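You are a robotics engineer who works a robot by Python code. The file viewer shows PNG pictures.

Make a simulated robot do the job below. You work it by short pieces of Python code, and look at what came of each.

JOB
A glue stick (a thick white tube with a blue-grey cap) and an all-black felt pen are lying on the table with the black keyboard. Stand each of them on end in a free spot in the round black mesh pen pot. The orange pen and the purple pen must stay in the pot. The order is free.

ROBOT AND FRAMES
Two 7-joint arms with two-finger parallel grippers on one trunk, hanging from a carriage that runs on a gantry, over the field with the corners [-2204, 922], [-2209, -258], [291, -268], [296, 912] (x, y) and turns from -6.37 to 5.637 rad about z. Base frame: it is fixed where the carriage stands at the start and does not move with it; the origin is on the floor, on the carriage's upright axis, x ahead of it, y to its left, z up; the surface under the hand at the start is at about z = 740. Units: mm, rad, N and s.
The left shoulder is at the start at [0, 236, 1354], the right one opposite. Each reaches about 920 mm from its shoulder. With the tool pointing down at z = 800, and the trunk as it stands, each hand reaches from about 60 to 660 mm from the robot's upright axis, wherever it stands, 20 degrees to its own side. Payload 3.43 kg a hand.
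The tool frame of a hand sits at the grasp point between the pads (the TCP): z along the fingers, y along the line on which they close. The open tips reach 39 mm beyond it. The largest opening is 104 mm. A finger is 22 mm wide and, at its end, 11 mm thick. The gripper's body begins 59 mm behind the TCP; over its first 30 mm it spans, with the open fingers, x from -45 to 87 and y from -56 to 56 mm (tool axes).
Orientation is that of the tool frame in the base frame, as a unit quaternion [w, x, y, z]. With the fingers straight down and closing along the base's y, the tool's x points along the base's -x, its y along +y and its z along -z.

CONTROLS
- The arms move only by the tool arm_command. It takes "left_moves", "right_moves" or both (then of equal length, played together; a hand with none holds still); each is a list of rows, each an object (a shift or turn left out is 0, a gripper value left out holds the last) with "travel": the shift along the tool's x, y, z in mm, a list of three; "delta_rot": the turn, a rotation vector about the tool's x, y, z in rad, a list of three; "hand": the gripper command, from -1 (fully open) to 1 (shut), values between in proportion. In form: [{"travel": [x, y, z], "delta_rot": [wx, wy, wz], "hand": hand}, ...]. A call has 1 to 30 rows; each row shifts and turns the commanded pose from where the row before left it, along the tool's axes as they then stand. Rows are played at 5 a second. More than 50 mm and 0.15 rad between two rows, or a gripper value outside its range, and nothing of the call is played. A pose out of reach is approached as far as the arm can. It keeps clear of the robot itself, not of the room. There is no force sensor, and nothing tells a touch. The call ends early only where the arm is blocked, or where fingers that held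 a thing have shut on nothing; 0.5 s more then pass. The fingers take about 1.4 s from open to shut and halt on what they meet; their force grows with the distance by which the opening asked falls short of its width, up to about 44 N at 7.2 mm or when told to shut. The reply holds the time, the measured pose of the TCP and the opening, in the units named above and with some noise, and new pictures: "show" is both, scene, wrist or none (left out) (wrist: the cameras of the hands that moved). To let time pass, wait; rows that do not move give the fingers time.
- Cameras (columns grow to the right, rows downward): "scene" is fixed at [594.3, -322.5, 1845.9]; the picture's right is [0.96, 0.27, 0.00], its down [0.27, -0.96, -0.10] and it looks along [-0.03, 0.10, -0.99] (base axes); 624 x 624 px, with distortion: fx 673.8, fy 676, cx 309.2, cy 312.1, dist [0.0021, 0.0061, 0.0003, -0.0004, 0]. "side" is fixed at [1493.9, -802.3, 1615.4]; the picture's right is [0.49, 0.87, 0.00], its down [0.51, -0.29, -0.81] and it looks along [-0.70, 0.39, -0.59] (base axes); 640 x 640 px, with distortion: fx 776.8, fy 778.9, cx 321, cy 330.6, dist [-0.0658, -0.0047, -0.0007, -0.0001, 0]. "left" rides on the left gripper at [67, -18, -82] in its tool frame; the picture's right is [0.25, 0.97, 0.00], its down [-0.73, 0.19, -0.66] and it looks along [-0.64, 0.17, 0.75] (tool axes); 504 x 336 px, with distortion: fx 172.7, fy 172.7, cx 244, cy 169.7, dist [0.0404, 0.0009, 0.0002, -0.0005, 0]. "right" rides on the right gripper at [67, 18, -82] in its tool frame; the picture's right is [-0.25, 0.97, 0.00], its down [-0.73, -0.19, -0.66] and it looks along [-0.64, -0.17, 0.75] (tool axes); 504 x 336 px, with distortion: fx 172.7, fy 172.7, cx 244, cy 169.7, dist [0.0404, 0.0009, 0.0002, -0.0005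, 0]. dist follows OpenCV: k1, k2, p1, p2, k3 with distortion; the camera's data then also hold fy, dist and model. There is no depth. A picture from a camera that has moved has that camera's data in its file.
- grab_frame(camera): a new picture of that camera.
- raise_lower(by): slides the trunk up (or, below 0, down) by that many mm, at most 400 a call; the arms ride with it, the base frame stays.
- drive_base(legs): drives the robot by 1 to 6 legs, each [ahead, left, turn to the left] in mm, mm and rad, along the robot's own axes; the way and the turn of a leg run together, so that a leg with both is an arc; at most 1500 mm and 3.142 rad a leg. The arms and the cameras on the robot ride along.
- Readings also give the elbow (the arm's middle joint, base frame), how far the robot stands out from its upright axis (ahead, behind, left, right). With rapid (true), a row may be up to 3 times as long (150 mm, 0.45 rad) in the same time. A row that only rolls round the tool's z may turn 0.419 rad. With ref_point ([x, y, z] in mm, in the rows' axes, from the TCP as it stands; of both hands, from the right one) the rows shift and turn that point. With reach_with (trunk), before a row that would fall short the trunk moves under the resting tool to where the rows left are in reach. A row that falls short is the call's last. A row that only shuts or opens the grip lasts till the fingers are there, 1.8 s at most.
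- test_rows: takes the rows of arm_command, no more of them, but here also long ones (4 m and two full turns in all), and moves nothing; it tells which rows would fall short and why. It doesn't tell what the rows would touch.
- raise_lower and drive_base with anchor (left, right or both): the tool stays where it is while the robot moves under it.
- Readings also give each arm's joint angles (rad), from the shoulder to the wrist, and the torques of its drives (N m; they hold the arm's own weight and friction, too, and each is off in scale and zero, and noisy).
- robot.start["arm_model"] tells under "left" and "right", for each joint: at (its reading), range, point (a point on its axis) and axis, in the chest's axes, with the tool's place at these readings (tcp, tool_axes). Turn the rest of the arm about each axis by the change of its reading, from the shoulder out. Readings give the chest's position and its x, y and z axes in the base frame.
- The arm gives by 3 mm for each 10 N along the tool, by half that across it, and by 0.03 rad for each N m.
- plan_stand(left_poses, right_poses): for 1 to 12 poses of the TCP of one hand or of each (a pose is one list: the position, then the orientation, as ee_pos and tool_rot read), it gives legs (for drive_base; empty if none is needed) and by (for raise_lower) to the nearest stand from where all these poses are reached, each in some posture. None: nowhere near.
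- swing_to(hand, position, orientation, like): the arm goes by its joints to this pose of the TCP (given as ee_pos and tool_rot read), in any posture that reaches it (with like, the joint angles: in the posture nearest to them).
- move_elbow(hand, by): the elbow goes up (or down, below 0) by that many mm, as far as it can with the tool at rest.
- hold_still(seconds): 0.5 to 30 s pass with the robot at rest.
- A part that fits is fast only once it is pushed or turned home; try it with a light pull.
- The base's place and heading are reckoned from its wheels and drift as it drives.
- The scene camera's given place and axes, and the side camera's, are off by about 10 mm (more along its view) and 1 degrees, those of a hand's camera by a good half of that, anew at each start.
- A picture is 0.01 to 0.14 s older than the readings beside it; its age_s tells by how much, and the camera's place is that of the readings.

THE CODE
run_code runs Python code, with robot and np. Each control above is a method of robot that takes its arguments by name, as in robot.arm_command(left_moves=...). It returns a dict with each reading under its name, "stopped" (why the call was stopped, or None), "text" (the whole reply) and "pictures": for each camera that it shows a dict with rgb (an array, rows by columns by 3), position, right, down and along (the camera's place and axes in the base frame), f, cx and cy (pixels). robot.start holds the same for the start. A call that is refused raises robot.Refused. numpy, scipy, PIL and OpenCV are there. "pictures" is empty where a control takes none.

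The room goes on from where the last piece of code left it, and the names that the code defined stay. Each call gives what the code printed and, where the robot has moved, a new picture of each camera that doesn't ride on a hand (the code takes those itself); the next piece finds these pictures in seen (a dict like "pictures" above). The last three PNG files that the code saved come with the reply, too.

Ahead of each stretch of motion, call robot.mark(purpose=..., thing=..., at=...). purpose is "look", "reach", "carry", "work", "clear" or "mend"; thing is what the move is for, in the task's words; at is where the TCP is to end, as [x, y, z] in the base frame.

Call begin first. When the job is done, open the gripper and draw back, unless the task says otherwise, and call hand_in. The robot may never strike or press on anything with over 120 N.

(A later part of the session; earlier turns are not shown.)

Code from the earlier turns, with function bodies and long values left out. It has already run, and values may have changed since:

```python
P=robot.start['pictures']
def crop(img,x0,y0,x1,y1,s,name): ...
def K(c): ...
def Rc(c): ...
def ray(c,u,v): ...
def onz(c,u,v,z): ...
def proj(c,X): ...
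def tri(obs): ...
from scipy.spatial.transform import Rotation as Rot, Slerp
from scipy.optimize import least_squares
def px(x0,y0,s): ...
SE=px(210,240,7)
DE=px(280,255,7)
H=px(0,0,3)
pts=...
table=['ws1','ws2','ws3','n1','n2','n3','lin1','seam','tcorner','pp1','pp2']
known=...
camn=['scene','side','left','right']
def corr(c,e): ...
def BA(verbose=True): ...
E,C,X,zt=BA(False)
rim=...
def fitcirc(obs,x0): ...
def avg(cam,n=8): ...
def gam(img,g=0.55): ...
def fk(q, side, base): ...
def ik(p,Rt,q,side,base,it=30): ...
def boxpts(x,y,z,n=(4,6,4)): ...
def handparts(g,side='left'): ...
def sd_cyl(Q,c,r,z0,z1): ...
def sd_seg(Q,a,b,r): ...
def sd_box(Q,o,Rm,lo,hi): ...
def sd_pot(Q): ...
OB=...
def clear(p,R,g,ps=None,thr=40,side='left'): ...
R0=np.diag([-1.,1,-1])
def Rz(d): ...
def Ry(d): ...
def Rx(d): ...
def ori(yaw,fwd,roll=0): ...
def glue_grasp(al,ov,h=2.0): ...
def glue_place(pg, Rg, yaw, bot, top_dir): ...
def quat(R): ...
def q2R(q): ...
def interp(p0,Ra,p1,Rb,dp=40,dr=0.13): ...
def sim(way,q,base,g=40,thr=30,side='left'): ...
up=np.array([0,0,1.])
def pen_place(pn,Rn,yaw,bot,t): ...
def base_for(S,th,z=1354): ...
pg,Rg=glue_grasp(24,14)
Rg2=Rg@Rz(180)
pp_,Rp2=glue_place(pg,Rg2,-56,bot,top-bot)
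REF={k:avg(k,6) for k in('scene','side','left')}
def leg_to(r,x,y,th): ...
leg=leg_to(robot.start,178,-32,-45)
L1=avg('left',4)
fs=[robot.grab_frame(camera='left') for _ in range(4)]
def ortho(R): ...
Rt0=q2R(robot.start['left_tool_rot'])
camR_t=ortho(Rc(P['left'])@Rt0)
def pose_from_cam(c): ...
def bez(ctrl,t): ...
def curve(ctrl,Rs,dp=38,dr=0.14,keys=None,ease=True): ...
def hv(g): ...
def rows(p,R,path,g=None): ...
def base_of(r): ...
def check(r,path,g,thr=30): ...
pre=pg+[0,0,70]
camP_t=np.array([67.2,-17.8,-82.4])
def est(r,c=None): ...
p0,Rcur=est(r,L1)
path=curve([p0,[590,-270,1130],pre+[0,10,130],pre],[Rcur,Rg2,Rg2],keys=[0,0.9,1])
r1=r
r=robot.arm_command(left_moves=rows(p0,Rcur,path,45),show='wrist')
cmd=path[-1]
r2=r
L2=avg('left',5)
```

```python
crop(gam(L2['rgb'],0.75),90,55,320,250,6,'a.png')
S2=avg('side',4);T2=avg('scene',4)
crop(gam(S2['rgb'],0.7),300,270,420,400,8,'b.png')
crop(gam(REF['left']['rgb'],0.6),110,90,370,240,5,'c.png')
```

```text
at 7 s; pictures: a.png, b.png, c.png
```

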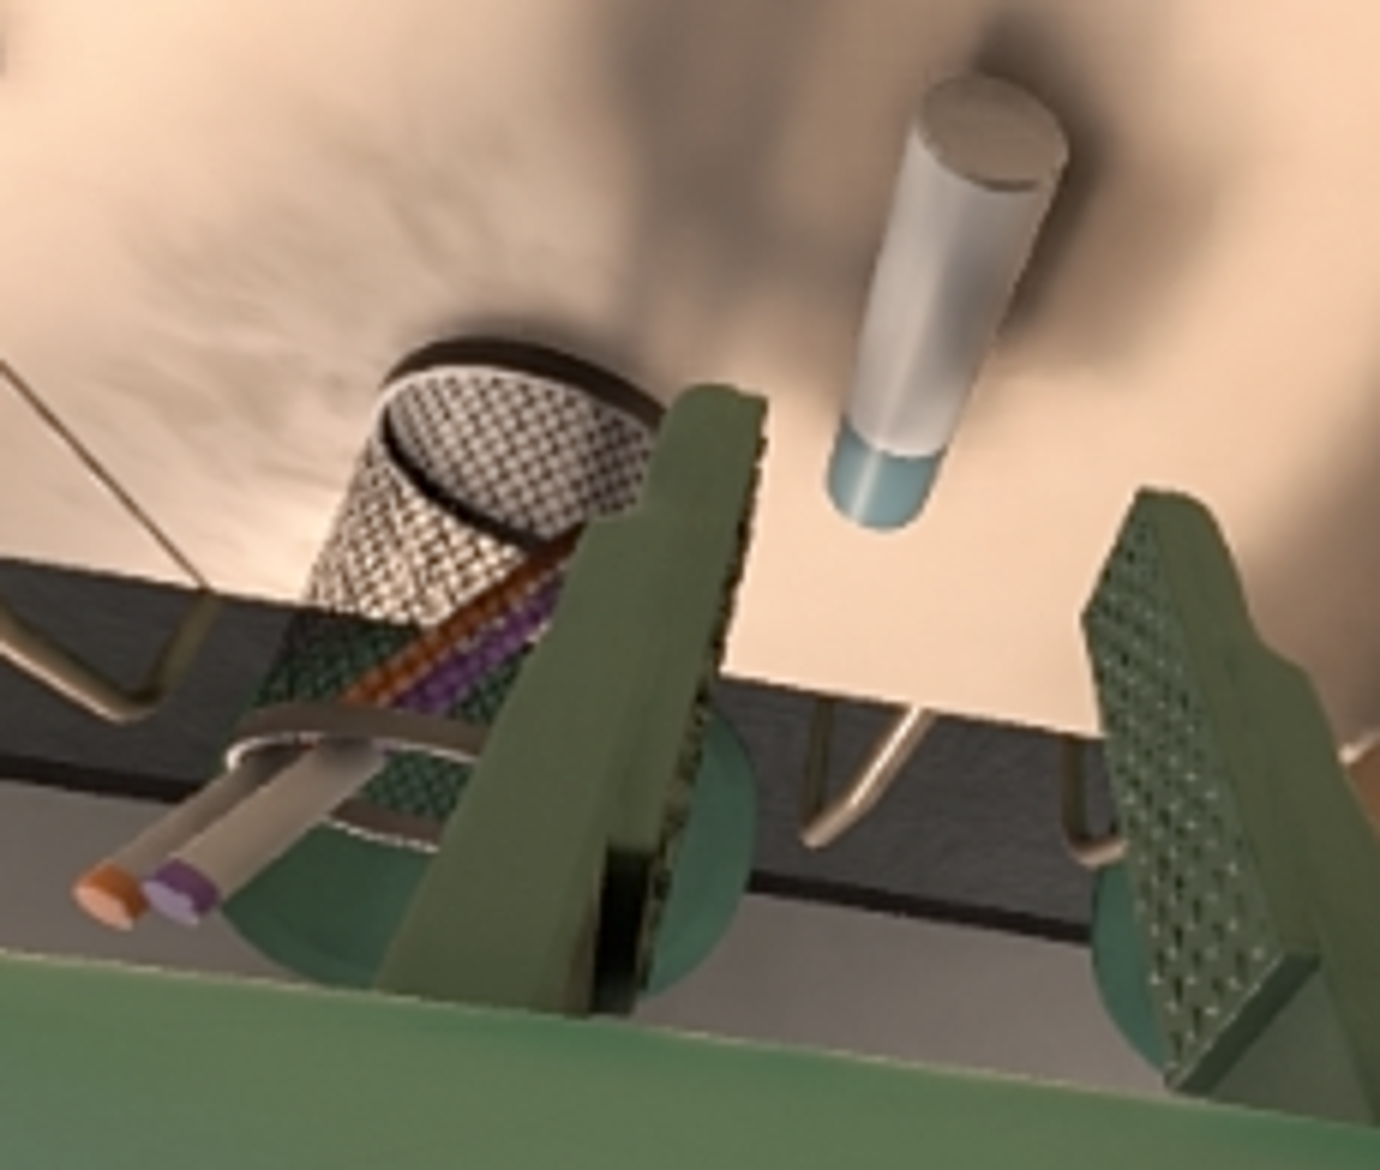

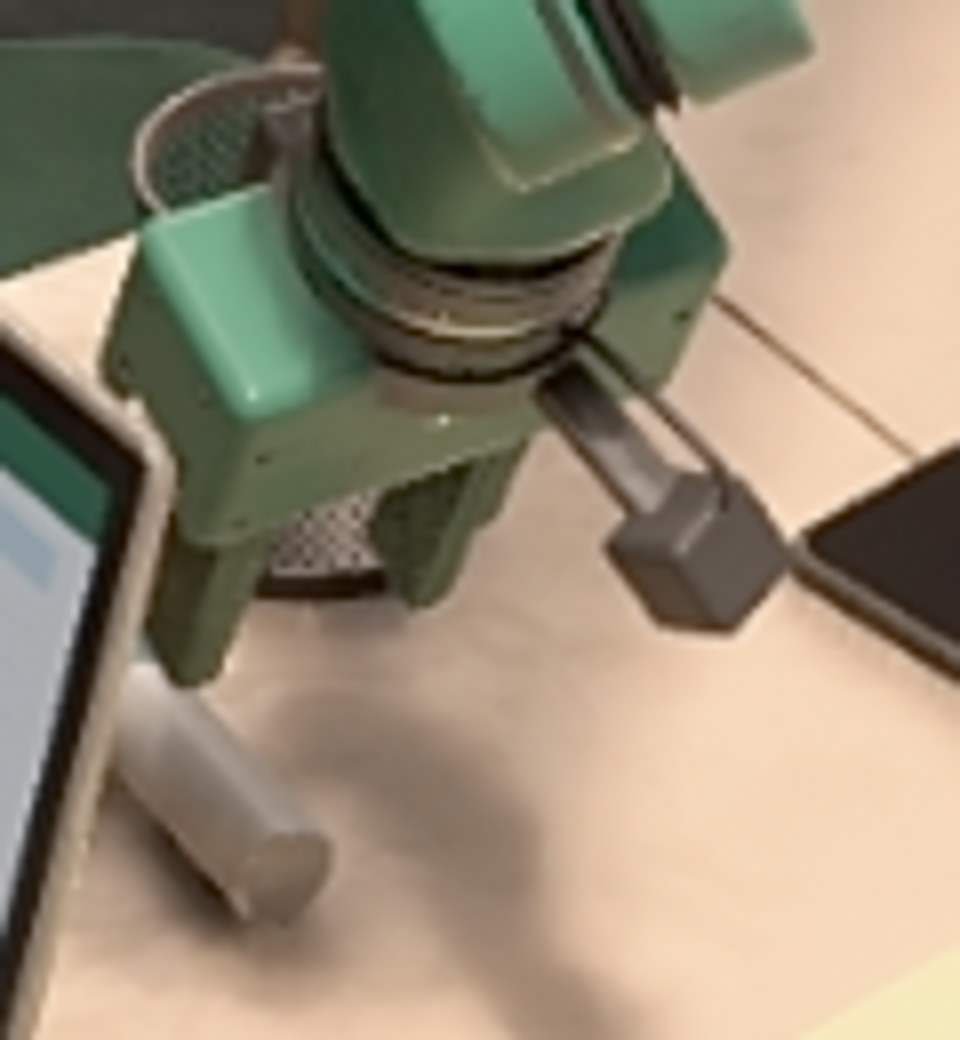

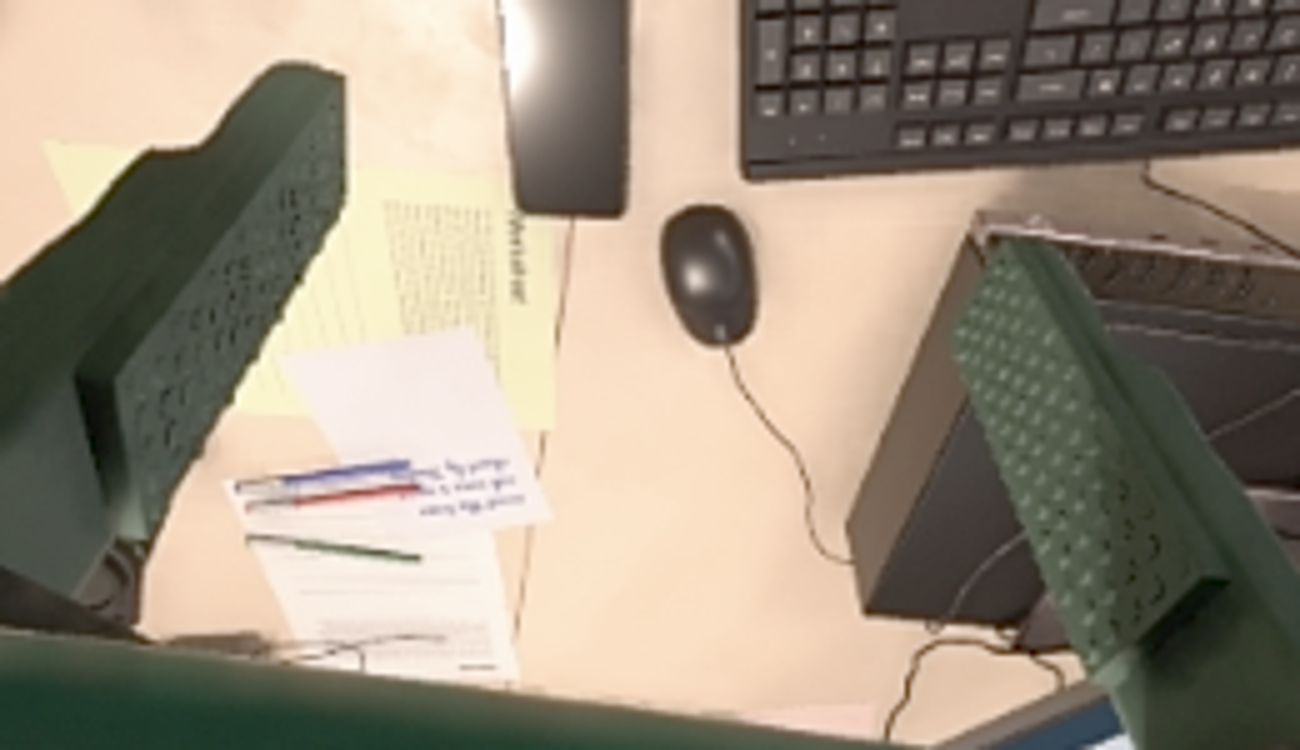

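```python
HA=px(90,55,6);HB=px(110,90,5)
padobs=[(45.1,1,-1,0,HA(767,402)),(45.1,1,1,0,HA(1140,490)),(45.1,-1,1,0,HA(1084,620)),(45.1,1,1,1,HA(1283,950)),(45.1,-1,1,1,HA(1168,1082)),(45.1,1,-1,1,HA(650,852)),
 (104.2,1,-1,0,HB(345,77)),(104.2,-1,-1,0,HB(345,192)),(104.2,1,-1,1,HB(113,376)),(104.2,-1,-1,1,HB(147,541)),(104.2,1,1,0,HB(1003,236)),(104.2,-1,1,0,HB(950,335)),(104.2,1,1,1,HB(1200,577)),(104.2,-1,1,1,HB(1092,675))]
for n,uv in dict(tcorner=(331,286),ws1=(875,383),ws2=(1263,350),n1=(1170,313),n2=(1276,422),n3=(1030,428),bcap=(862,689),k1=(557,160),k2=(466,254),k3=(694,483),k4=(772,436),lapB=(922,555),glueB=(923,234)).items(): pts[n]['L1']=H(*uv)
for n,uv in dict(glueB=(991,133),orange=(106,903),purple=(175,900),seam=(207,588)).items(): pts[n]['L2']=HA(*uv)
for n,uv in dict(glueB=(991,133)).items(): pass
def hcam(p,R,e):
    c=dict(P['left']);c['position']=p+R@camP_t;c['right'],c['down'],c['along']=camR_t@R.T
    return corr(c,e)
def drift(dv,p,R,c=np.array([500,-250,0.])):
    M=Rz(np.degrees(dv[2]));return M@(p-c)+c+[dv[0],dv[1],0],M@R
def undrift(dv,p,R,c=np.array([500,-250,0.])):
    M=Rz(-np.degrees(dv[2]));return M@(p-c-[dv[0],dv[1],0])+c,M@R
HV={'L0':(0,np.array([474.6,-41.8,1143.7]),R0),'L1':(1,np.array([486.1,-394.3,1144.]),est(r1,L1)[1]),'L2':(1,np.array([610.2,-278.7,850.6]),est(r2,L2)[1])}
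fixobs=[]  # (camera, uv, view name, point in tool frame)
def BA2(verbose=True):
    names=list(pts);hn=list(HV);ns=max(v[0] for v in HV.values())
    X0=[X[n] for n in names]
    x0=np.r_[np.concatenate([E[k] for k in camn]),739.4,10.5,39,-22,np.zeros(3*ns),np.zeros(6*len(hn)),np.ravel(X0)]
    o1=28+3*ns;o=o1+6*len(hn)
    def cams(x):
        E={k:x[6*i:6*i+6] for i,k in enumerate(camn)}
        D=[np.zeros(3)]+[x[28+3*i:31+3*i] for i in range(ns)]
        C={'scene':corr(P['scene'],E['scene']),'side':corr(P['side'],E['side']),'R0':corr(P['right'],E['right'])};T={}
        for j,k in enumerate(hn):
            s,p,R=HV[k];e=x[o1+6*j:o1+6*j+6]
            T[k]=drift(D[s],p+e[:3],Rot.from_rotvec(e[3:]).as_matrix()@R);C[k]=hcam(*T[k],E['left'])
        return E,C,D,T
    def padres(x,E):
        ct=hcam(np.zeros(3),np.eye(3),E['left'])
        return proj(ct,[[sx*x[25],sy*g/2,x[26+re]] for g,sx,sy,re,uv in padobs])-np.array([o_[4] for o_ in padobs])
    def res(x):
        E,C,D,T=cams(x);X=x[o:].reshape(-1,3);r=[]
        for k in C:
            idx=[i for i,n in enumerate(names) if k in pts[n]]
            if idx: r+=list(((proj(C[k],X[idx])-np.array([pts[names[i]][k] for i in idx]))/0.5).ravel())
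        for i,n in enumerate(names):
            if n in table: r.append((X[i,2]-x[24])/0.5)
        for k,uv,Y in known: r+=list((proj(C[k],Y)[0]-uv)/1.0)
        for k,uv,v,Y in fixobs: r+=list((proj(C[k],T[v][0]+T[v][1]@np.array(Y))[0]-uv)/1.0)
        for k in camn:
            s=1 if k in('scene','side') else 0.55
            r+=list(E[k][:3]/(np.array([6,6,10])*s))+list(E[k][3:]/(0.011*s))
        for j in range(len(hn)): r+=list(x[o1+6*j:o1+6*j+3]/0.6)+list(x[o1+6*j+3:o1+6*j+6]/0.0015)
        for d in D[1:]: r+=list(d/[6,6,0.01])
        r+=list(padres(x,E).ravel()/0.5)+[(x[25]-10.5)/1,(x[26]-39)/0.7,(x[24]-740)/5]
        return np.array(r)
    s=least_squares(res,x0,loss='soft_l1',x_scale='jac')
    E_,C,D,T=cams(s.x);X_=dict(zip(names,s.x[o:].reshape(-1,3)))
    cov=np.linalg.inv(s.jac.T@s.jac)
    print('table',s.x[24],'+-',cov[24,24]**.5,'pad',s.x[25:28],'cost',s.cost,'drift',D)
    if verbose:
        for k in E_: print(k,E_[k])
        for j,k in enumerate(hn): print(k,s.x[o1+6*j:o1+6*j+6])
        for n in names: print(n,X_[n].round(1),{k:(proj(C[k],X_[n])[0]-uv).round(1).tolist() for k,uv in pts[n].items()})
        print(padres(s.x,E_).round(1).tolist())
        for k,uv,Y in known: print(k,proj(C[k],Y)[0]-uv)
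        for k,uv,v,Y in fixobs: print(k,v,proj(C[k],T[v][0]+T[v][1]@np.array(Y))[0]-uv)
    return E_,C,X_,s.x[24],D,T
E,C,X,zt,D,T=BA2()
```

```text
table 739.5408618930755 +- 1.4252476351506214 pad [  9.728  37.908 -30.737] cost 234.10572063316525 drift [array([0., 0., 0.]), array([ 0.687,  1.361, -0.002])]
scene [ 0.833 -0.045 -8.943 -0.01   0.007 -0.016]
side [ 3.059 -2.6   -4.14   0.003  0.006 -0.006]
left [-1.156  2.206 -3.244 -0.002 -0.001 -0.001]
right [ 7.815  0.799 -0.682  0.003  0.001 -0.001]
L0 [-0.605 -0.047  0.651  0.     0.001 -0.   ]
L1 [-0.058  0.198 -0.119 -0.     0.001 -0.   ]
L2 [ 0.065 -0.183  0.167  0.     0.     0.   ]
ws1 [ 715.8 -360.4  739.6] {'scene': [0.1, -0.7], 'side': [-0.6, 0.2], 'L0': [0.0, 0.0], 'R0': [0.3, 0.3], 'L1': [-0.2, 0.1]}
ws2 [871.  -33.8 739.7] {'scene': [-0.3, 0.0], 'side': [0.2, 0.1], 'L0': [0.4, 0.1], 'L1': [-0.3, -0.0]}
ws3 [ 922.1 -325.5  739.5] {'scene': [0.0, -0.0]}
n1 [ 786.4 -104.8  739.7] {'scene': [-0.2, 0.1], 'side': [0.1, 0.3], 'L0': [0.2, 0.2], 'L1': [0.0, -0.1]}
n2 [975.4 -17.1 739.4] {'scene': [0.0, 0.1], 'side': [0.0, -0.4], 'L0': [0.6, 0.1], 'L1': [-0.2, 0.6]}
n3 [ 848.3 -236.   739.5] {'scene': [0.2, -1.0], 'L0': [-0.8, 0.5], 'R0': [-0.4, 0.2], 'L1': [-0.8, -0.6]}
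lin1 [ 992.5 -284.   739.6] {'scene': [0.2, -0.1], 'side': [-0.1, -0.0], 'L0': [0.1, -0.3], 'R0': [-0.5, -0.1]}
seam [344.  -73.1 739.5] {'scene': [0.2, 0.1], 'R0': [0.2, 0.0], 'L2': [0.1, 0.2]}
tcorner [ 383.3 -749.   739.5] {'scene': [-0.2, 0.1], 'side': [0.2, -0.0], 'R0': [-0.0, 0.5], 'L1': [0.1, -0.2]}
pp1 [374.9  95.  739.6] {'side': [-0.7, 0.4], 'L0': [0.5, 0.0], 'R0': [0.1, 0.3]}
pp2 [319.2 297.7 739.5] {'side': [-0.3, 0.1], 'L0': [0.2, 0.2]}
led [586.1  93.5 753.2] {'scene': [-0.1, 0.1], 'side': [0.2, -0.1], 'R0': [-0.1, -0.0]}
orange [ 500.7 -160.2  870.5] {'scene': [0.3, 0.0], 'side': [-0.1, -0.1], 'L0': [0.1, -0.2], 'L2': [-0.0, 0.0]}
purple [ 512.1 -174.8  870.6] {'scene': [0.0, 0.1], 'side': [0.3, 0.2], 'L0': [0.0, -0.3], 'L2': [-0.0, 0.1]}
bcap [ 905.3 -488.   951.8] {'scene': [-0.2, 0.1], 'side': [-0.1, 0.0], 'L0': [0.2, 0.1], 'L1': [0.2, 0.3]}
lapA [ 385.1 -408.7  976.1] {'scene': [0.1, 0.6], 'side': [0.1, -0.3], 'R0': [0.2, -0.3]}
lapB [ 718.9 -374.3  975.2] {'scene': [-0.1, 0.0], 'side': [0.2, 0.4], 'L0': [-0.5, -0.0], 'L1': [1.2, -0.2]}
k1 [ 411.8 -506.1  754.9] {'scene': [0.0, -0.2], 'side': [0.4, 0.0], 'R0': [-0.5, -0.1], 'L1': [-0.3, 0.3]}
k2 [ 422.8 -616.7  754.5] {'scene': [-0.2, 0.1], 'side': [0.3, 0.1], 'R0': [-0.2, 0.1], 'L1': [0.1, -0.0]}
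k3 [ 723.  -585.4  754. ] {'scene': [0.1, -0.1], 'side': [-0.4, -0.0], 'R0': [0.6, -0.2], 'L1': [0.0, 0.2]}
k4 [ 709.8 -475.8  753.5] {'scene': [0.0, 0.3], 'side': [0.1, -0.1], 'L1': [0.2, -0.4]}
penA [ 828.2 -405.8  747.7] {'scene': [0.1, -0.4], 'side': [-0.8, 0.2], 'R0': [0.7, 0.8]}
penB [ 972.8 -395.5  744.8] {'scene': [-0.1, 0.4], 'side': [0.3, -0.1], 'R0': [-0.0, -0.3]}
glueB [ 600.1 -278.9  752.8] {'scene': [0.4, 0.4], 'side': [-0.0, -0.2], 'L0': [-0.8, -0.3], 'R0': [0.4, -0.6], 'L1': [0.5, -0.4], 'L2': [0.1, -0.1]}
glueA [ 502.2 -279.4  754.2] {'scene': [-0.7, 0.3], 'L0': [0.4, 0.1], 'R0': [0.1, 0.4]}
cuptab [ 957.5 -337.1  866.6] {'scene': [-0.2, 0.2], 'side': [0.3, -0.0]}
post1 [1049.4 -443.1  749.7] {'scene': [0.1, -0.1], 'side': [-0.1, 0.0]}
purpleB [ 459.  -222.7  748.1] {'scene': [-0.1, -0.4], 'side': [0.1, 0.0], 'L0': [-0.4, 0.4], 'R0': [-0.3, -0.3]}
orangeB [ 446.6 -205.   748.4] {'scene': [1.2, -0.8], 'L0': [-0.3, -0.4], 'R0': [-0.5, -0.0]}
[[2.7, -5.3], [-3.0, -6.2], [-2.1, -8.0], [-7.1, -15.6], [-3.2, -15.8], [6.4, -15.7], [0.4, 1.0], [0.2, 2.0], [0.0, 3.6], [-0.6, -0.0], [0.4, 1.4], [-0.0, 0.2], [0.1, 2.1], [0.4, 2.2]]
side [-0.307 -0.956]
side [-0.844 -1.136]
side [-0.37  -0.712]
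side [-0.137 -0.377]
scene [ 0.051 -1.402]
at 7 s; pictures: none, as the robot has not moved
```

```python
def BA2(verbose=True):
    names=list(pts);hn=list(HV);ns=max(v[0] for v in HV.values())
    X0=[X[n] for n in names]
    x0=np.r_[np.concatenate([E[k] for k in camn]),739.4,10.5,39,-22,0.15,0,np.zeros(3*ns),np.zeros(6*len(hn)),np.ravel(X0)]
    o1=30+3*ns;o=o1+6*len(hn)
    def cams(x):
        E={k:x[6*i:6*i+6] for i,k in enumerate(camn)}
        D=[np.zeros(3)]+[x[30+3*i:33+3*i] for i in range(ns)]
        C={'scene':corr(P['scene'],E['scene']),'side':corr(P['side'],E['side']),'R0':corr(P['right'],E['right'])};T={}
        for j,k in enumerate(hn):
            s,p,R=HV[k];e=x[o1+6*j:o1+6*j+6]
            T[k]=drift(D[s],p+e[:3],Rot.from_rotvec(e[3:]).as_matrix()@R);C[k]=hcam(*T[k],E['left'])
        return E,C,D,T
    def padres(x,E):
        ct=hcam(np.zeros(3),np.eye(3),E['left'])
        return proj(ct,[[sx*x[25],sy*(g/2+x[29]),x[26+re]-x[28]*(104.2-g)] for g,sx,sy,re,uv in padobs])-np.array([o_[4] for o_ in padobs])
    def res(x):
        E,C,D,T=cams(x);X=x[o:].reshape(-1,3);r=[]
        for k in C:
            idx=[i for i,n in enumerate(names) if k in pts[n]]
            if idx: r+=list(((proj(C[k],X[idx])-np.array([pts[names[i]][k] for i in idx]))/0.5).ravel())
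        for i,n in enumerate(names):
            if n in table: r.append((X[i,2]-x[24])/0.5)
        for k,uv,Y in known: r+=list((proj(C[k],Y)[0]-uv)/1.0)
        for k,uv,v,Y in fixobs: r+=list((proj(C[k],T[v][0]+T[v][1]@np.array(Y))[0]-uv)/1.0)
        for k in camn:
            s=1 if k in('scene','side') else 0.55
            r+=list(E[k][:3]/(np.array([6,6,10])*s))+list(E[k][3:]/(0.011*s))
        for j in range(len(hn)): r+=list(x[o1+6*j:o1+6*j+3]/0.6)+list(x[o1+6*j+3:o1+6*j+6]/0.0015)
        for d in D[1:]: r+=list(d/[6,6,0.01])
        r+=list(padres(x,E).ravel()/0.5)+[(x[25]-10.5)/1,(x[26]-38.7)/0.7,(x[24]-740)/5,x[29]/1]
        return np.array(r)
    s=least_squares(res,x0,loss='soft_l1',x_scale='jac')
    E_,C,D,T=cams(s.x);X_=dict(zip(names,s.x[o:].reshape(-1,3)))
    cov=np.linalg.inv(s.jac.T@s.jac)
    print('table',s.x[24],'+-',cov[24,24]**.5,'pad',s.x[25:30],'cost',s.cost,'drift',D)
    if verbose:
        for k in E_: print(k,E_[k])
        for j,k in enumerate(hn): print(k,s.x[o1+6*j:o1+6*j+6])
        for n in names: print(n,X_[n].round(1),{k:(proj(C[k],X_[n])[0]-uv).round(1).tolist() for k,uv in pts[n].items()})
        print(padres(s.x,E_).round(1).tolist())
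        for k,uv,Y in known: print(k,proj(C[k],Y)[0]-uv)
        for k,uv,v,Y in fixobs: print(k,v,proj(C[k],T[v][0]+T[v][1]@np.array(Y))[0]-uv)
    return E_,C,X_,s.x[24],D,T,s.x[25:30]
E,C,X,zt,D,T,PAD=BA2()
```

```text
table 739.9846600283029 +- 1.2358576995734518 pad [ 10.282  38.695 -30.33    0.185   1.112] cost 51.48661954911634 drift [array([0., 0., 0.]), array([ 0.19 ,  0.319, -0.001])]
scene [  0.877   0.341 -11.771  -0.01    0.007  -0.017]
side [ 1.408 -3.146 -7.002  0.003  0.005 -0.007]
left [-0.968  2.625 -5.152 -0.001 -0.    -0.002]
right [ 7.331  1.066 -2.136  0.003  0.002 -0.002]
L0 [-0.234  0.025  0.414  0.     0.     0.   ]
L1 [ 0.105  0.162 -0.251 -0.001  0.    -0.   ]
L2 [-0.103 -0.159  0.016  0.     0.     0.   ]
ws1 [ 715.9 -361.3  740. ] {'scene': [0.1, -0.7], 'side': [-0.6, 0.2], 'L0': [0.0, -0.0], 'R0': [0.3, 0.3], 'L1': [-0.2, 0.1]}
ws2 [871.7 -34.3 740.1] {'scene': [-0.3, 0.0], 'side': [0.3, 0.1], 'L0': [0.4, 0.0], 'L1': [-0.3, -0.0]}
ws3 [ 922.6 -326.6  740. ] {'scene': [0.0, 0.0]}
n1 [ 786.9 -105.3  740.1] {'scene': [-0.2, 0.1], 'side': [0.1, 0.2], 'L0': [0.2, 0.1], 'L1': [0.0, -0.1]}
n2 [976.4 -17.7 739.8] {'scene': [0.0, 0.1], 'side': [0.1, -0.4], 'L0': [0.5, 0.0], 'L1': [-0.3, 0.5]}
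n3 [ 848.8 -236.8  740. ] {'scene': [0.2, -1.1], 'L0': [-0.8, 0.5], 'R0': [-0.4, 0.2], 'L1': [-0.9, -0.6]}
lin1 [ 993.2 -285.2  740. ] {'scene': [0.2, -0.1], 'side': [-0.1, -0.0], 'L0': [0.1, -0.3], 'R0': [-0.5, -0.1]}
seam [343.6 -73.1 739.9] {'scene': [0.1, 0.1], 'R0': [0.2, 0.0], 'L2': [0.1, 0.2]}
tcorner [ 382.2 -750.4  739.9] {'scene': [-0.2, 0.1], 'side': [0.1, -0.0], 'R0': [-0.0, 0.5], 'L1': [0.1, -0.2]}
pp1 [374.8  95.3 740. ] {'side': [-0.7, 0.3], 'L0': [0.4, 0.0], 'R0': [0.2, 0.3]}
pp2 [319.1 298.5 740. ] {'side': [-0.3, 0.0], 'L0': [0.1, 0.2]}
led [586.4  93.6 753.6] {'scene': [-0.1, 0.1], 'side': [0.2, -0.1], 'R0': [-0.1, -0.0]}
orange [ 500.6 -160.5  871.4] {'scene': [0.2, -0.0], 'side': [-0.1, -0.2], 'L0': [0.1, -0.1], 'L2': [0.1, -0.0]}
purple [ 512.  -175.2  871.5] {'scene': [0.0, 0.1], 'side': [0.3, 0.1], 'L0': [0.0, -0.1], 'L2': [0.0, 0.1]}
bcap [ 905.7 -489.4  952.9] {'scene': [-0.2, 0.1], 'side': [-0.1, -0.0], 'L0': [0.3, 0.1], 'L1': [0.2, 0.3]}
lapA [ 384.4 -409.3  976.9] {'scene': [0.1, 0.5], 'side': [0.1, -0.3], 'R0': [0.2, -0.3]}
lapB [ 719.1 -375.3  976.1] {'scene': [-0.2, 0.1], 'side': [0.2, 0.3], 'L0': [-0.4, 0.0], 'L1': [1.2, -0.1]}
k1 [ 411.1 -507.   755.4] {'scene': [0.0, -0.2], 'side': [0.4, 0.0], 'R0': [-0.5, -0.1], 'L1': [-0.2, 0.3]}
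k2 [ 422.  -617.8  755. ] {'scene': [-0.2, 0.1], 'side': [0.2, 0.1], 'R0': [-0.2, 0.1], 'L1': [0.2, -0.0]}
k3 [ 722.9 -586.8  754.5] {'scene': [0.1, -0.1], 'side': [-0.4, -0.0], 'R0': [0.6, -0.2], 'L1': [0.1, 0.2]}
k4 [ 709.7 -477.   754. ] {'scene': [0.0, 0.3], 'side': [0.1, -0.1], 'L1': [0.2, -0.5]}
penA [ 828.4 -406.9  748.2] {'scene': [0.1, -0.4], 'side': [-0.8, 0.2], 'R0': [0.7, 0.8]}
penB [ 973.3 -396.8  745.3] {'scene': [-0.1, 0.4], 'side': [0.3, -0.1], 'R0': [-0.0, -0.3]}
glueB [ 600.3 -279.7  753. ] {'scene': [0.5, 0.5], 'side': [-0.1, -0.1], 'L0': [-0.8, -0.2], 'R0': [0.4, -0.5], 'L1': [0.4, -0.3], 'L2': [-0.1, -0.1]}
glueA [ 501.9 -280.   754.6] {'scene': [-0.7, 0.3], 'L0': [0.4, 0.1], 'R0': [0.1, 0.4]}
cuptab [ 958.1 -338.3  867.4] {'scene': [-0.2, 0.2], 'side': [0.3, -0.0]}
post1 [1050.  -444.6  750.3] {'scene': [0.1, -0.1], 'side': [-0.2, 0.0]}
purpleB [ 458.7 -223.1  748.4] {'scene': [-0.1, -0.3], 'side': [0.1, 0.0], 'L0': [-0.4, 0.4], 'R0': [-0.3, -0.4]}
orangeB [ 446.3 -205.3  748.8] {'scene': [1.2, -0.8], 'L0': [-0.3, -0.3], 'R0': [-0.5, -0.0]}
[[0.0, -0.2], [-0.1, -0.1], [-0.2, -0.7], [-0.4, 0.3], [0.8, 0.6], [0.1, -0.4], [-0.0, -0.2], [-0.1, 1.8], [0.1, 0.6], [-0.2, -1.8], [0.7, 0.4], [-0.1, -0.1], [-0.1, -0.6], [-0.4, 0.4]]
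side [ 0.178 -0.356]
side [-0.524 -0.567]
side [-0.306 -0.15 ]
side [-0.236  0.154]
scene [ 0.154 -1.152]
at 7 s; pictures: none, as the robot has not moved
```

```python
def tipz(g): return 38.7-0.185*(104.2-g)
def raydist(c,uv,a,b):
    o,d=ray(c,*uv);n=np.cross(d,b-a);return abs((o-a)@n)/np.linalg.norm(n)
def circres(c,uv,ctr,ax,rad):
    o,d=ray(c,*uv);t=(ctr-o)@ax/(d@ax);return np.linalg.norm(o+t*d-ctr)-rad
def gres(x):
    B=x[:3];A=np.array([502,x[3],x[2]]);ax=(A-B)/np.linalg.norm(A-B);r=[]
    for p in [(905,160),(880,262),(853,380),(1055,190),(1008,302),(962,412)]: r.append(raydist(C['L2'],HA(*p),A,B)-x[4])
    for p in [(975,74),(1066,150),(1015,191),(918,125),(950,170),(1040,100)]: r.append(circres(C['L2'],HA(*p),B,ax,x[4]-0.3))
    for p in [(875,529),(840,513),(912,517)]: r.append(0.5*circres(C['L2'],HA(*p),B+ax*x[5],ax,x[4]))
    for p in [(417,714),(392,806),(815,820),(797,910),(535,745),(512,840)]: r.append(0.4*(raydist(C['scene'],SE(*p),A,B)-x[4]))
    r.append((x[2]-740-x[4]-0.3)*2)
    return r
s=least_squares(gres,[600,-279,751.5,-280,11.3,98]);print(s.x,s.fun.round(1));gfit=s.x
rim['L2']=[HA(*p) for p in [(232,757),(300,735),(380,738),(460,757),(340,827),(420,848)]]
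print(fitcirc(rim,[470,-200,835,40]))
botp={'scene':[SE(*p) for p in [(360,573),(470,530),(531,410),(270,545)]],'side':[DE(*p) for p in [(410,631),(300,600),(510,605)]],'L2':[HA(*p) for p in [(430,345),(480,337),(560,349),(640,393)]]}
print(fitcirc(botp,[470,-200,740,40]))
print(fitcirc({'L2':[HA(*p) for p in [(385,405),(420,372),(480,367),(560,385),(630,425),(410,475),(470,520),(530,548)]]},[470,-200,746,40]))
for z in(745,746,747,748):
    Q=np.array([onz(C['L2'],*HA(*p),z)[:2] for p in [(383,405),(420,372),(480,367),(560,385),(630,425),(405,478),(465,523),(525,552)]])
    print(z,least_squares(lambda x:np.linalg.norm(Q-x[:2],axis=1)-x[2],[470,-200,40]).x)
```

```text
[ 600.37  -280.035  752.674 -279.595   12.33    95.804] [-0.2 -0.2 -0.6  0.1 -0.  -0.2  0.4  0.1  0.4  0.2  0.6  0.5  0.   0.2
 -0.4 -0.3 -0.7 -0.3 -1.  -0.3 -0.5  0.1]
(array([ 471.725, -200.003,  838.482,   39.76 ]), array([ 0.188,  0.136,  0.914, -0.545,  0.165,  0.488, -0.067, -0.45 ,
       -0.567, -0.759,  2.124, -0.262,  2.134,  0.597, -0.825, -1.686,
       -1.928,  0.808, -0.7  , -1.645, -0.812, -0.064, -0.028,  1.225,
       -1.156,  1.489,  1.225]))
(array([ 469.91 , -198.561,  741.254,   40.538]), array([ 0.668, -0.177, -0.177,  0.251, -0.675, -0.865, -1.644, -0.044,
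        0.833,  1.867, -0.036]))
(array([ 708.4  , -259.655,  903.344,    0.   ]), array([-0.,  0.,  0.,  0., -0., -0., -0.,  0.]))
745 [ 464.113 -196.766   40.228]
746 [ 465.656 -197.163   39.974]
747 [ 467.199 -197.56    39.72 ]
748 [ 468.742 -197.957   39.466]
at 7 s; pictures: none, as the robot has not moved
```

```python
def handparts(g,side='left'):
    s=-1;tz=tipz(g)
    f=np.r_[boxpts((-10.7,10.7),(g/2,g/2+11),(tz-24,tz),(6,4,12)),boxpts((-11,11),(g/2,g/2+15),(-59,tz-24),(4,3,15))]
    return {'fing':(np.r_[f,f*[1,-1,1]],0),'box':(np.r_[boxpts((-25,25),(-56,56),(-118,-59),(4,12,5)),boxpts((-45,-23),(-18,18),(-108,-62))],0),
            'cam':(np.array([[72,19*s,-89.],[50,13*s,-105]]),21),'flange':(np.array([[0,0,-125.],[0,0,-145],[0,0,-170]]),38),'wrist':(np.array([[0,0,-214.5]]),52)}
gB=np.array([600.3,-279.9,752.4]);gA=np.array([502.5,-279.7,752.4])
corner=np.array([gB[0]-14.5,-279.9,740+3.0+20.6*np.sin(np.radians(24))])
pg=corner-Rg2@np.array([-10.3,0,tipz(22.5)])
pg_r,_=undrift(D[1],pg,Rg2);print(pg,pg_r,clear(pg,Rg2,34))
cur=(HV['L2'][1]*0.6+cmd[0]*0.4,Rg2)
path=curve([cur[0],pg_r+[0.6,0,1.2]],[Rg2,Rg2],dp=26)
mv=rows(*cur,path+[(pg_r,Rg2),(pg_r,Rg2)],[36]*len(path)+[14,14])
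mv.append({'hand':hv(14)})
robot.mark(purpose='reach',thing='glue stick',at=pg_r.round(1).tolist())
r=robot.arm_command(left_moves=mv,show='wrist');print(r['text']);r3=r;cur=(pg_r,Rg2)
L3=avg('left',5);crop(gam(L3['rgb'],0.7),130,80,350,250,6,'a.png')
S3=avg('side',4);crop(gam(S3['rgb'],0.7),300,290,420,420,8,'b.png')
print(est(r,L3))
```

```text
[ 604.803 -279.9    768.736] [ 604.656 -280.065  768.736] {'fing-table': 1.5}
time_s: 8.7
left_ee_pos: [603.4, -279.9, 768.4]
left_tool_rot: [0.002, 0.978, -0.001, -0.208]
left_finger_gap: 25.3
left_joint angles: [-0.094, 0.323, 0.494, 0.45, 2.864, 1.871, 0.22]
left_joint torques: [0.19, 20.74, 16.34, 9.07, 0.54, 0.59, 0.21]
left_elbow: [468.4, -9.7, 1112.6]
right_ee_pos: [174.3, -507.3, 1089.8]
right_tool_rot: [0.0, 0.381, 0.925, 0.0]
right_finger_gap: 103.9
right_joint angles: [0.309, -0.977, 1.674, 1.365, 1.838, 2.871, 1.527]
right_joint torques: [0.23, 6.99, 19.11, 9.52, 0.24, -0.32, 0.09]
right_elbow: [9.1, -199.0, 1160.1]
left joints allow a turn about the tool's z of: [3.142, -2.793]
trunk travel left (down, up): [-368.0, 272.0]
robot x, y, heading: [175.7, -29.4, -0.781]
stands out: [605.0, 214.0, 313.0, 408.0]
chest position: [177.6, -31.2, 1349.2]
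chest axes: [[0.7112, -0.703, -0.0002], [0.703, 0.7112, 0.0], [0.0001, -0.0001, 1.0]]
(array([ 604.036, -280.271,  768.708]), array([[ 0.914, -0.001, -0.407],
       [-0.003, -1.   , -0.003],
       [-0.407,  0.004, -0.914]]))
at 9 s; pictures: scene, side, a.png, b.png
```

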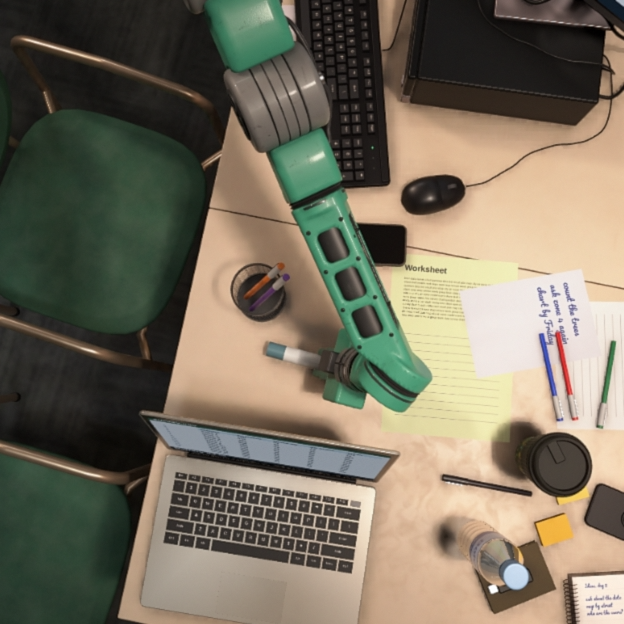

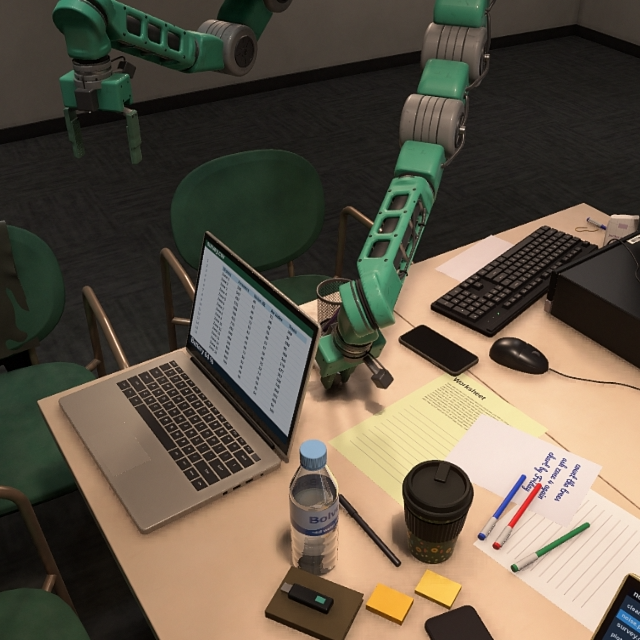

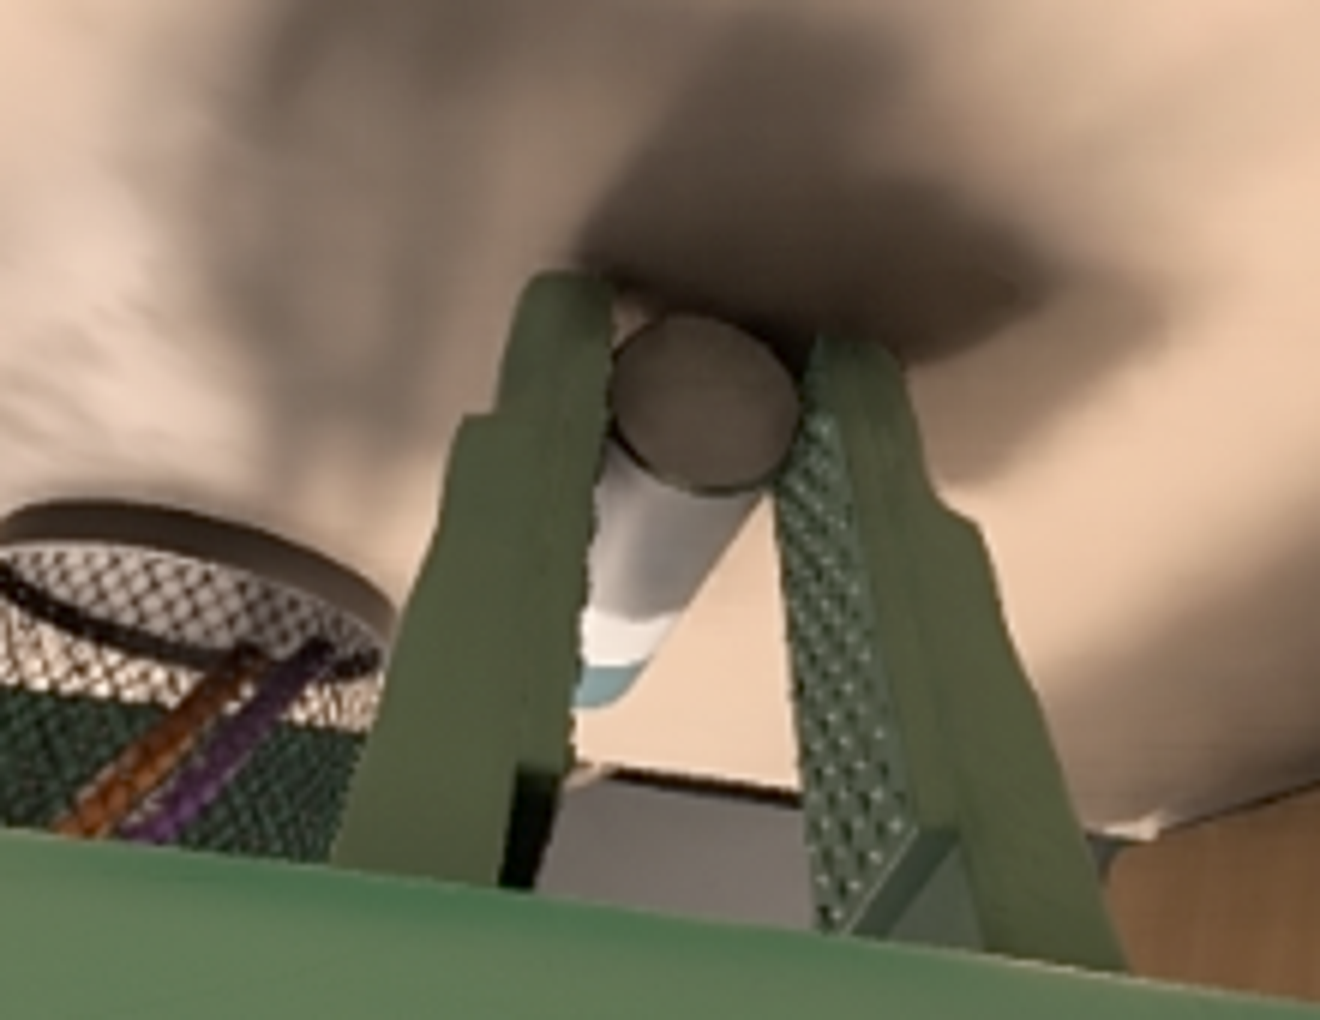

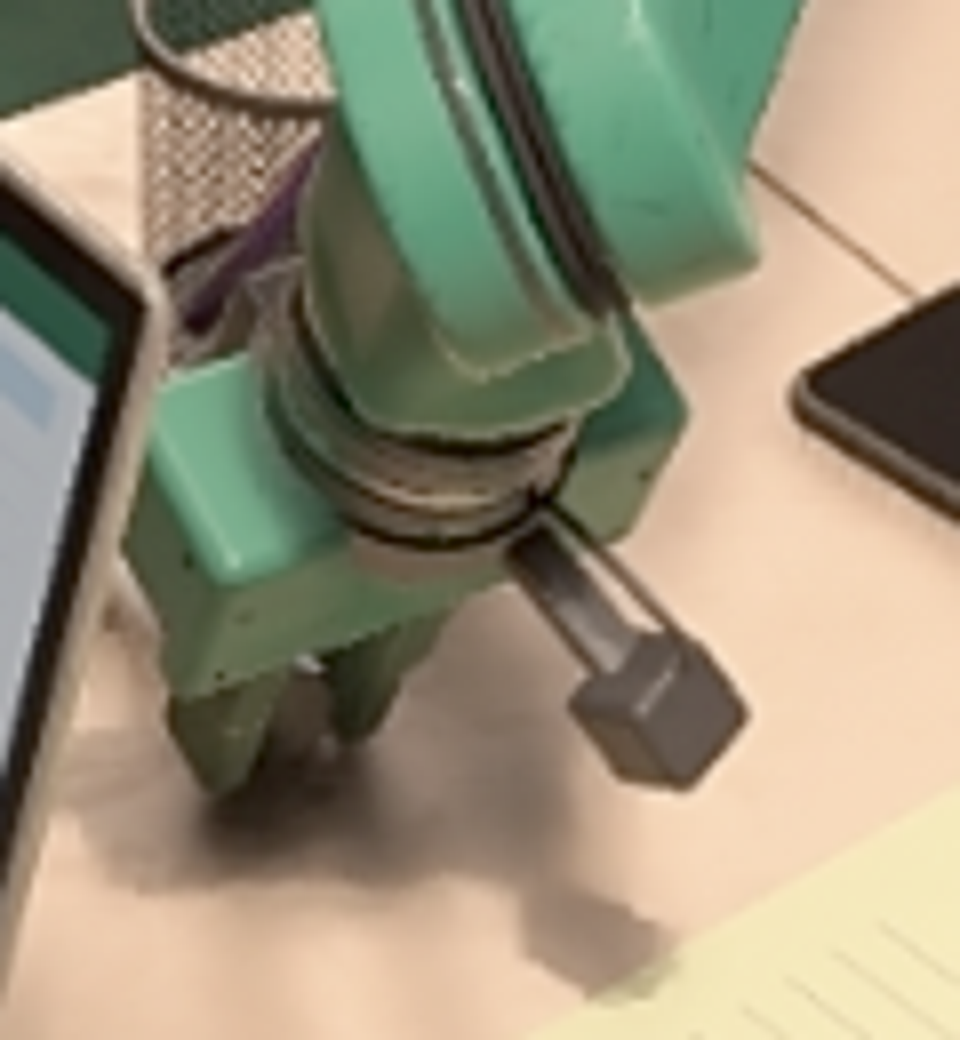

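```python
HC=px(130,80,6)
HV['L3']=(1,np.array([604.2,-280.2,768.7]),ortho(est(r3,L3)[1]*2+Rg2))
pts['purpleB']['L3']=HC(318,648);pts['orangeB']['L3']=HC(250,652)
padobs+=[(25.3,1,-1,0,HC(615,285)),(25.3,1,1,0,HC(820,334)),(25.3,1,1,1,HC(920,823)),(25.3,1,-1,1,HC(562,771))]
E,C,X,zt,D,T,PAD=BA2(False)
for k in('purpleB','purple','orangeB','orange'):print(k,X[k],{v:(proj(C[v],X[k])[0]-uv).round(1).tolist() for v,uv in pts[k].items()})
ct=hcam(np.zeros(3),np.eye(3),E['left'])
def inhand(face,sil,cap,x0):
    def f(x):
        B=np.array([x[0],x[5],x[1]]);ax=np.array([-np.cos(x[2]),0,np.sin(x[2])]);A=B+ax*x[4]
        return [circres(ct,p,B,ax,x[3]) for p in face]+[raydist(ct,p,A,B)-x[3] for p in sil]+[circres(ct,p,A,ax,x[3]) for p in cap]+[(x[3]-12.4)*2,(x[4]-97)*0.5,x[5]*2]
    s=least_squares(f,x0);return s.x,s.fun.round(1)
xh,fun=inhand([HC(*p) for p in[(690,311),(802,405),(720,497),(608,392),(640,467),(765,338)]],[HC(*p) for p in[(760,503),(700,586),(655,650)]],[HC(590,709),HC(620,698)],[3,18,0.42,12.4,97,0]);print(xh,fun)
Bt=np.array([xh[0],0,xh[1]]);axt=np.array([-np.cos(xh[2]),0,np.sin(xh[2])])
print(T['L3'][0]+T['L3'][1]@Bt,T['L3'][0]+T['L3'][1]@(Bt+97*axt), T['L3'][1].T@(gB-T['L3'][0]))
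```

```text
table 739.666786303326 +- 1.2147265399175087 pad [ 10.16   38.292 -30.254   0.184   0.507] cost 59.297120964382074 drift [array([0., 0., 0.]), array([ 0.349,  0.749, -0.001])]
purpleB [ 458.69  -222.6    747.863] {'scene': [-0.1, -0.5], 'side': [0.2, 0.1], 'L0': [-0.2, 0.5], 'R0': [-0.3, -0.4], 'L3': [0.2, 0.1]}
purple [ 512.03  -175.013  871.077] {'scene': [0.0, 0.1], 'side': [0.3, 0.1], 'L0': [-0.0, -0.2], 'L2': [-0.0, 0.1]}
orangeB [ 446.46  -205.457  747.619] {'scene': [1.3, -0.6], 'L0': [-0.3, -0.3], 'R0': [-0.7, -0.1], 'L3': [-0.1, -0.0]}
orange [ 500.628 -160.394  871.005] {'scene': [0.3, 0.0], 'side': [-0.1, -0.2], 'L0': [0.0, -0.2], 'L2': [-0.0, -0.0]}
[ 2.926 15.486  0.432 12.23  97.372 -0.031] [ 0.1 -0.1  0.4 -0.8  0.1  0.2 -0.  -0.4 -0.6  0.4 -0.  -0.3  0.2 -0.1]
[ 600.828 -279.798  753.471] [ 503.837 -279.581  752.195] [ 2.88   0.1   16.679]
at 9 s; pictures: none, as the robot has not moved
```

```python
pot=np.array([471.0,-199.5]);rimz=838.8;gr=12.4;gL=97.5
Bt=np.array([2.9,0,15.9]);axt=np.array([-np.cos(0.425),0,np.sin(0.425)]);At=Bt+gL*axt
d=(X['purple']-X['purpleB'])[:2];d/=np.linalg.norm(d);al_=np.r_[d,0];n_=np.array([d[1],-d[0],0])
for k in('purpleB','purple','orangeB','orange'): print(k,(X[k][:2]-pot)@al_[:2],(X[k][:2]-pot)@n_[:2])
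def align(a,b):
    a=a/np.linalg.norm(a);b=b/np.linalg.norm(b);ax=np.cross(a,b);s=np.linalg.norm(ax)
    return Rot.from_rotvec(ax/(s+1e-12)*np.arctan2(s,a@b)).as_matrix()
def PT(a,o,z): return np.r_[pot,z]+a*al_+o*n_
def gplace(yaw,bot,top):
    R=Rz(yaw)@Ry(-90)@Rg2;R=align(R@axt,-up)@R;R=align(up,top-bot)@R
    return bot-R@At,R
FQ=handparts(29.5)['fing'][0];FQ=FQ[FQ[:,2]>-40]
for drop in (3,6,9,12):
    best=[]
    for yaw in range(-75,-35,5):
      for ba in (-3,0,3):
        for ta in (0,-3,-6,-9,-12):
          for to in (18,20,22,24):
            b=PT(ba,25.3,743+drop);t=PT(ta,to,743+drop+97)
            p,R=gplace(yaw,b,t);Q=FQ@R.T+p
            cf=[OB[o](Q).min() for o in('pot','purple','orange')]
            S=np.linspace(b,t,25);cs=OB['purple'](S).min()+0.6-gr
            if cs>-2.2 and OB['pot'](S).min()>gr: best.append([round(float(min(cf)),1),round(float(cs),1),yaw,ba,ta,to,np.round(cf,1).tolist()])
    print(drop,sorted(best)[-3:])
```

```text
purpleB -24.564013223884693 9.04202533233778
purple 46.91798095816679 9.042025332337777
orangeB -22.27754495201999 -11.892153338611024
orange 48.14179993021652 -9.457011164246763
3 [[-1.2, -1.7, -50, 0, -6, 22, [-1.2, 0.2, 1.9]], [-1.2, -1.6, -55, -3, -9, 22, [-1.2, 0.1, 2.7]], [-1.2, -0.9, -50, 0, -6, 24, [-1.2, -0.3, 2.8]]]
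6 [[-1.1, -1.7, -55, 3, -6, 22, [-1.1, -0.6, 2.1]], [-1.1, -1.4, -65, -3, -9, 22, [-1.1, -1.0, 0.2]], [-1.1, -1.4, -55, -3, -9, 22, [-1.1, 1.4, 4.2]]]
9 [[-0.2, -2.0, -65, -3, -9, 20, [-0.2, 0.5, 1.4]], [-0.2, -1.7, -50, 3, -3, 22, [-0.2, 0.6, 2.2]], [-0.1, -2.2, -70, 0, -9, 20, [-0.0, -0.1, -0.1]]]
12 [[0.7, -1.5, -50, 0, -3, 22, [0.7, 1.9, 3.3]], [1.3, -2.1, -70, 0, -9, 20, [1.5, 1.4, 1.3]], [1.3, -2.1, -50, -3, -3, 20, [1.4, 1.3, 2.3]]]
at 9 s; pictures: none, as the robot has not moved
```

```python
b=PT(-3,23.5,853);pa,Ra=gplace(-53,b,b+up)
pa_r,Ra_r=undrift(D[1],pa,Ra)
A0=cur[0]+cur[1]@At;A1=pa_r+Ra_r@At
pathA=curve([A0,A0+[12,0,95],A1+[12,-30,25],A1],[cur[1],cur[1],Ra_r],keys=[0,0.04,1],dp=30,dr=0.135)
path=[(a-R@At,R) for a,R in pathA]
check(r,path,25,30)
for p,R in path:
    S=np.linspace(p+R@At,p+R@Bt,20)
    print((p+R@At).round(),{o:round(float(OB[o](S).min()-gr),1) for o in('table','pot','purple','laptop')})
mv=rows(*cur,path);print(max(np.linalg.norm(m['travel']) for m in mv),robot.test_rows(left_moves=mv)['text'])
```

```text
[ 606. -281.  785.] 0.0 [-0.1   0.26  0.57  0.49  2.83  1.93  0.2 ] {'fing-table': 18.7}
[ 605. -284.  813.] 0.0 [-0.13  0.08  0.73  0.63  2.76  1.95  0.18] {}
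[ 602. -285.  839.] 0.0 [-0.16 -0.07  0.84  0.76  2.71  1.95  0.16] {}
[ 596. -285.  863.] 0.0 [-0.19 -0.2   0.93  0.89  2.67  1.92  0.15] {}
[ 589. -283.  885.] 0.0 [-0.22 -0.33  0.99  1.02  2.64  1.87  0.15] {}
[ 581. -280.  905.] 0.0 [-0.26 -0.45  1.03  1.15  2.61  1.8   0.16] {}
[ 571. -276.  921.] 0.0 [-0.3  -0.56  1.05  1.28  2.59  1.71  0.17] {}
[ 559. -270.  935.] 0.0 [-0.35 -0.67  1.05  1.4   2.57  1.61  0.2 ] {}
[ 547. -263.  947.] 0.0 [-0.39 -0.77  1.03  1.53  2.54  1.49  0.24] {}
[ 534. -255.  955.] 0.0 [-0.45 -0.87  1.    1.64  2.51  1.35  0.29] {}
[ 521. -246.  960.] 0.0 [-0.5  -0.96  0.95  1.74  2.47  1.21  0.37] {}
[ 508. -236.  962.] 0.1 [-0.56 -1.03  0.88  1.82  2.4   1.05  0.48] {}
[ 494. -225.  961.] 0.0 [-0.62 -1.08  0.8   1.88  2.28  0.91  0.63] {}
[ 481. -213.  957.] 0.0 [-0.69 -1.11  0.71  1.92  2.09  0.79  0.82] {}
[ 475. -207.  954.] 0.0 [-0.72 -1.11  0.66  1.93  1.97  0.75  0.93] {}
[ 505. -280.  767.] {'table': 14.8, 'pot': 33.3, 'purple': 57.4, 'laptop': 142.9}
[ 506. -279.  784.] {'table': 32.4, 'pot': 32.9, 'purple': 59.1, 'laptop': 131.5}
[ 507. -277.  800.] {'table': 48.3, 'pot': 31.5, 'purple': 60.1, 'laptop': 122.2}
[ 507. -274.  814.] {'table': 62.2, 'pot': 29.2, 'purple': 60.4, 'laptop': 115.0}
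[ 506. -271.  826.] {'table': 74.3, 'pot': 26.0, 'purple': 59.9, 'laptop': 109.9}
[ 505. -267.  836.] {'table': 84.6, 'pot': 22.0, 'purple': 58.6, 'laptop': 106.9}
[ 503. -263.  845.] {'table': 93.1, 'pot': 18.0, 'purple': 56.6, 'laptop': 106.1}
[ 501. -258.  852.] {'table': 99.8, 'pot': 15.3, 'purple': 53.8, 'laptop': 107.4}
[ 499. -253.  857.] {'table': 104.8, 'pot': 13.5, 'purple': 50.4, 'laptop': 110.8}
[ 496. -247.  860.] {'table': 108.0, 'pot': 12.1, 'purple': 46.2, 'laptop': 116.2}
[ 494. -242.  861.] {'table': 109.4, 'pot': 10.9, 'purple': 41.5, 'laptop': 124.0}
[ 491. -235.  861.] {'table': 109.2, 'pot': 9.8, 'purple': 36.2, 'laptop': 133.7}
[ 488. -229.  859.] {'table': 107.2, 'pot': 8.2, 'purple': 30.3, 'laptop': 144.9}
[ 485. -223.  855.] {'table': 103.6, 'pot': 7.3, 'purple': 24.0, 'laptop': 157.2}
[ 484. -220.  853.] {'table': 101.2, 'pot': 7.5, 'purple': 20.6, 'laptop': 163.7}
28.56150020569648 every row is in reach
at 9 s; pictures: scene, side
```

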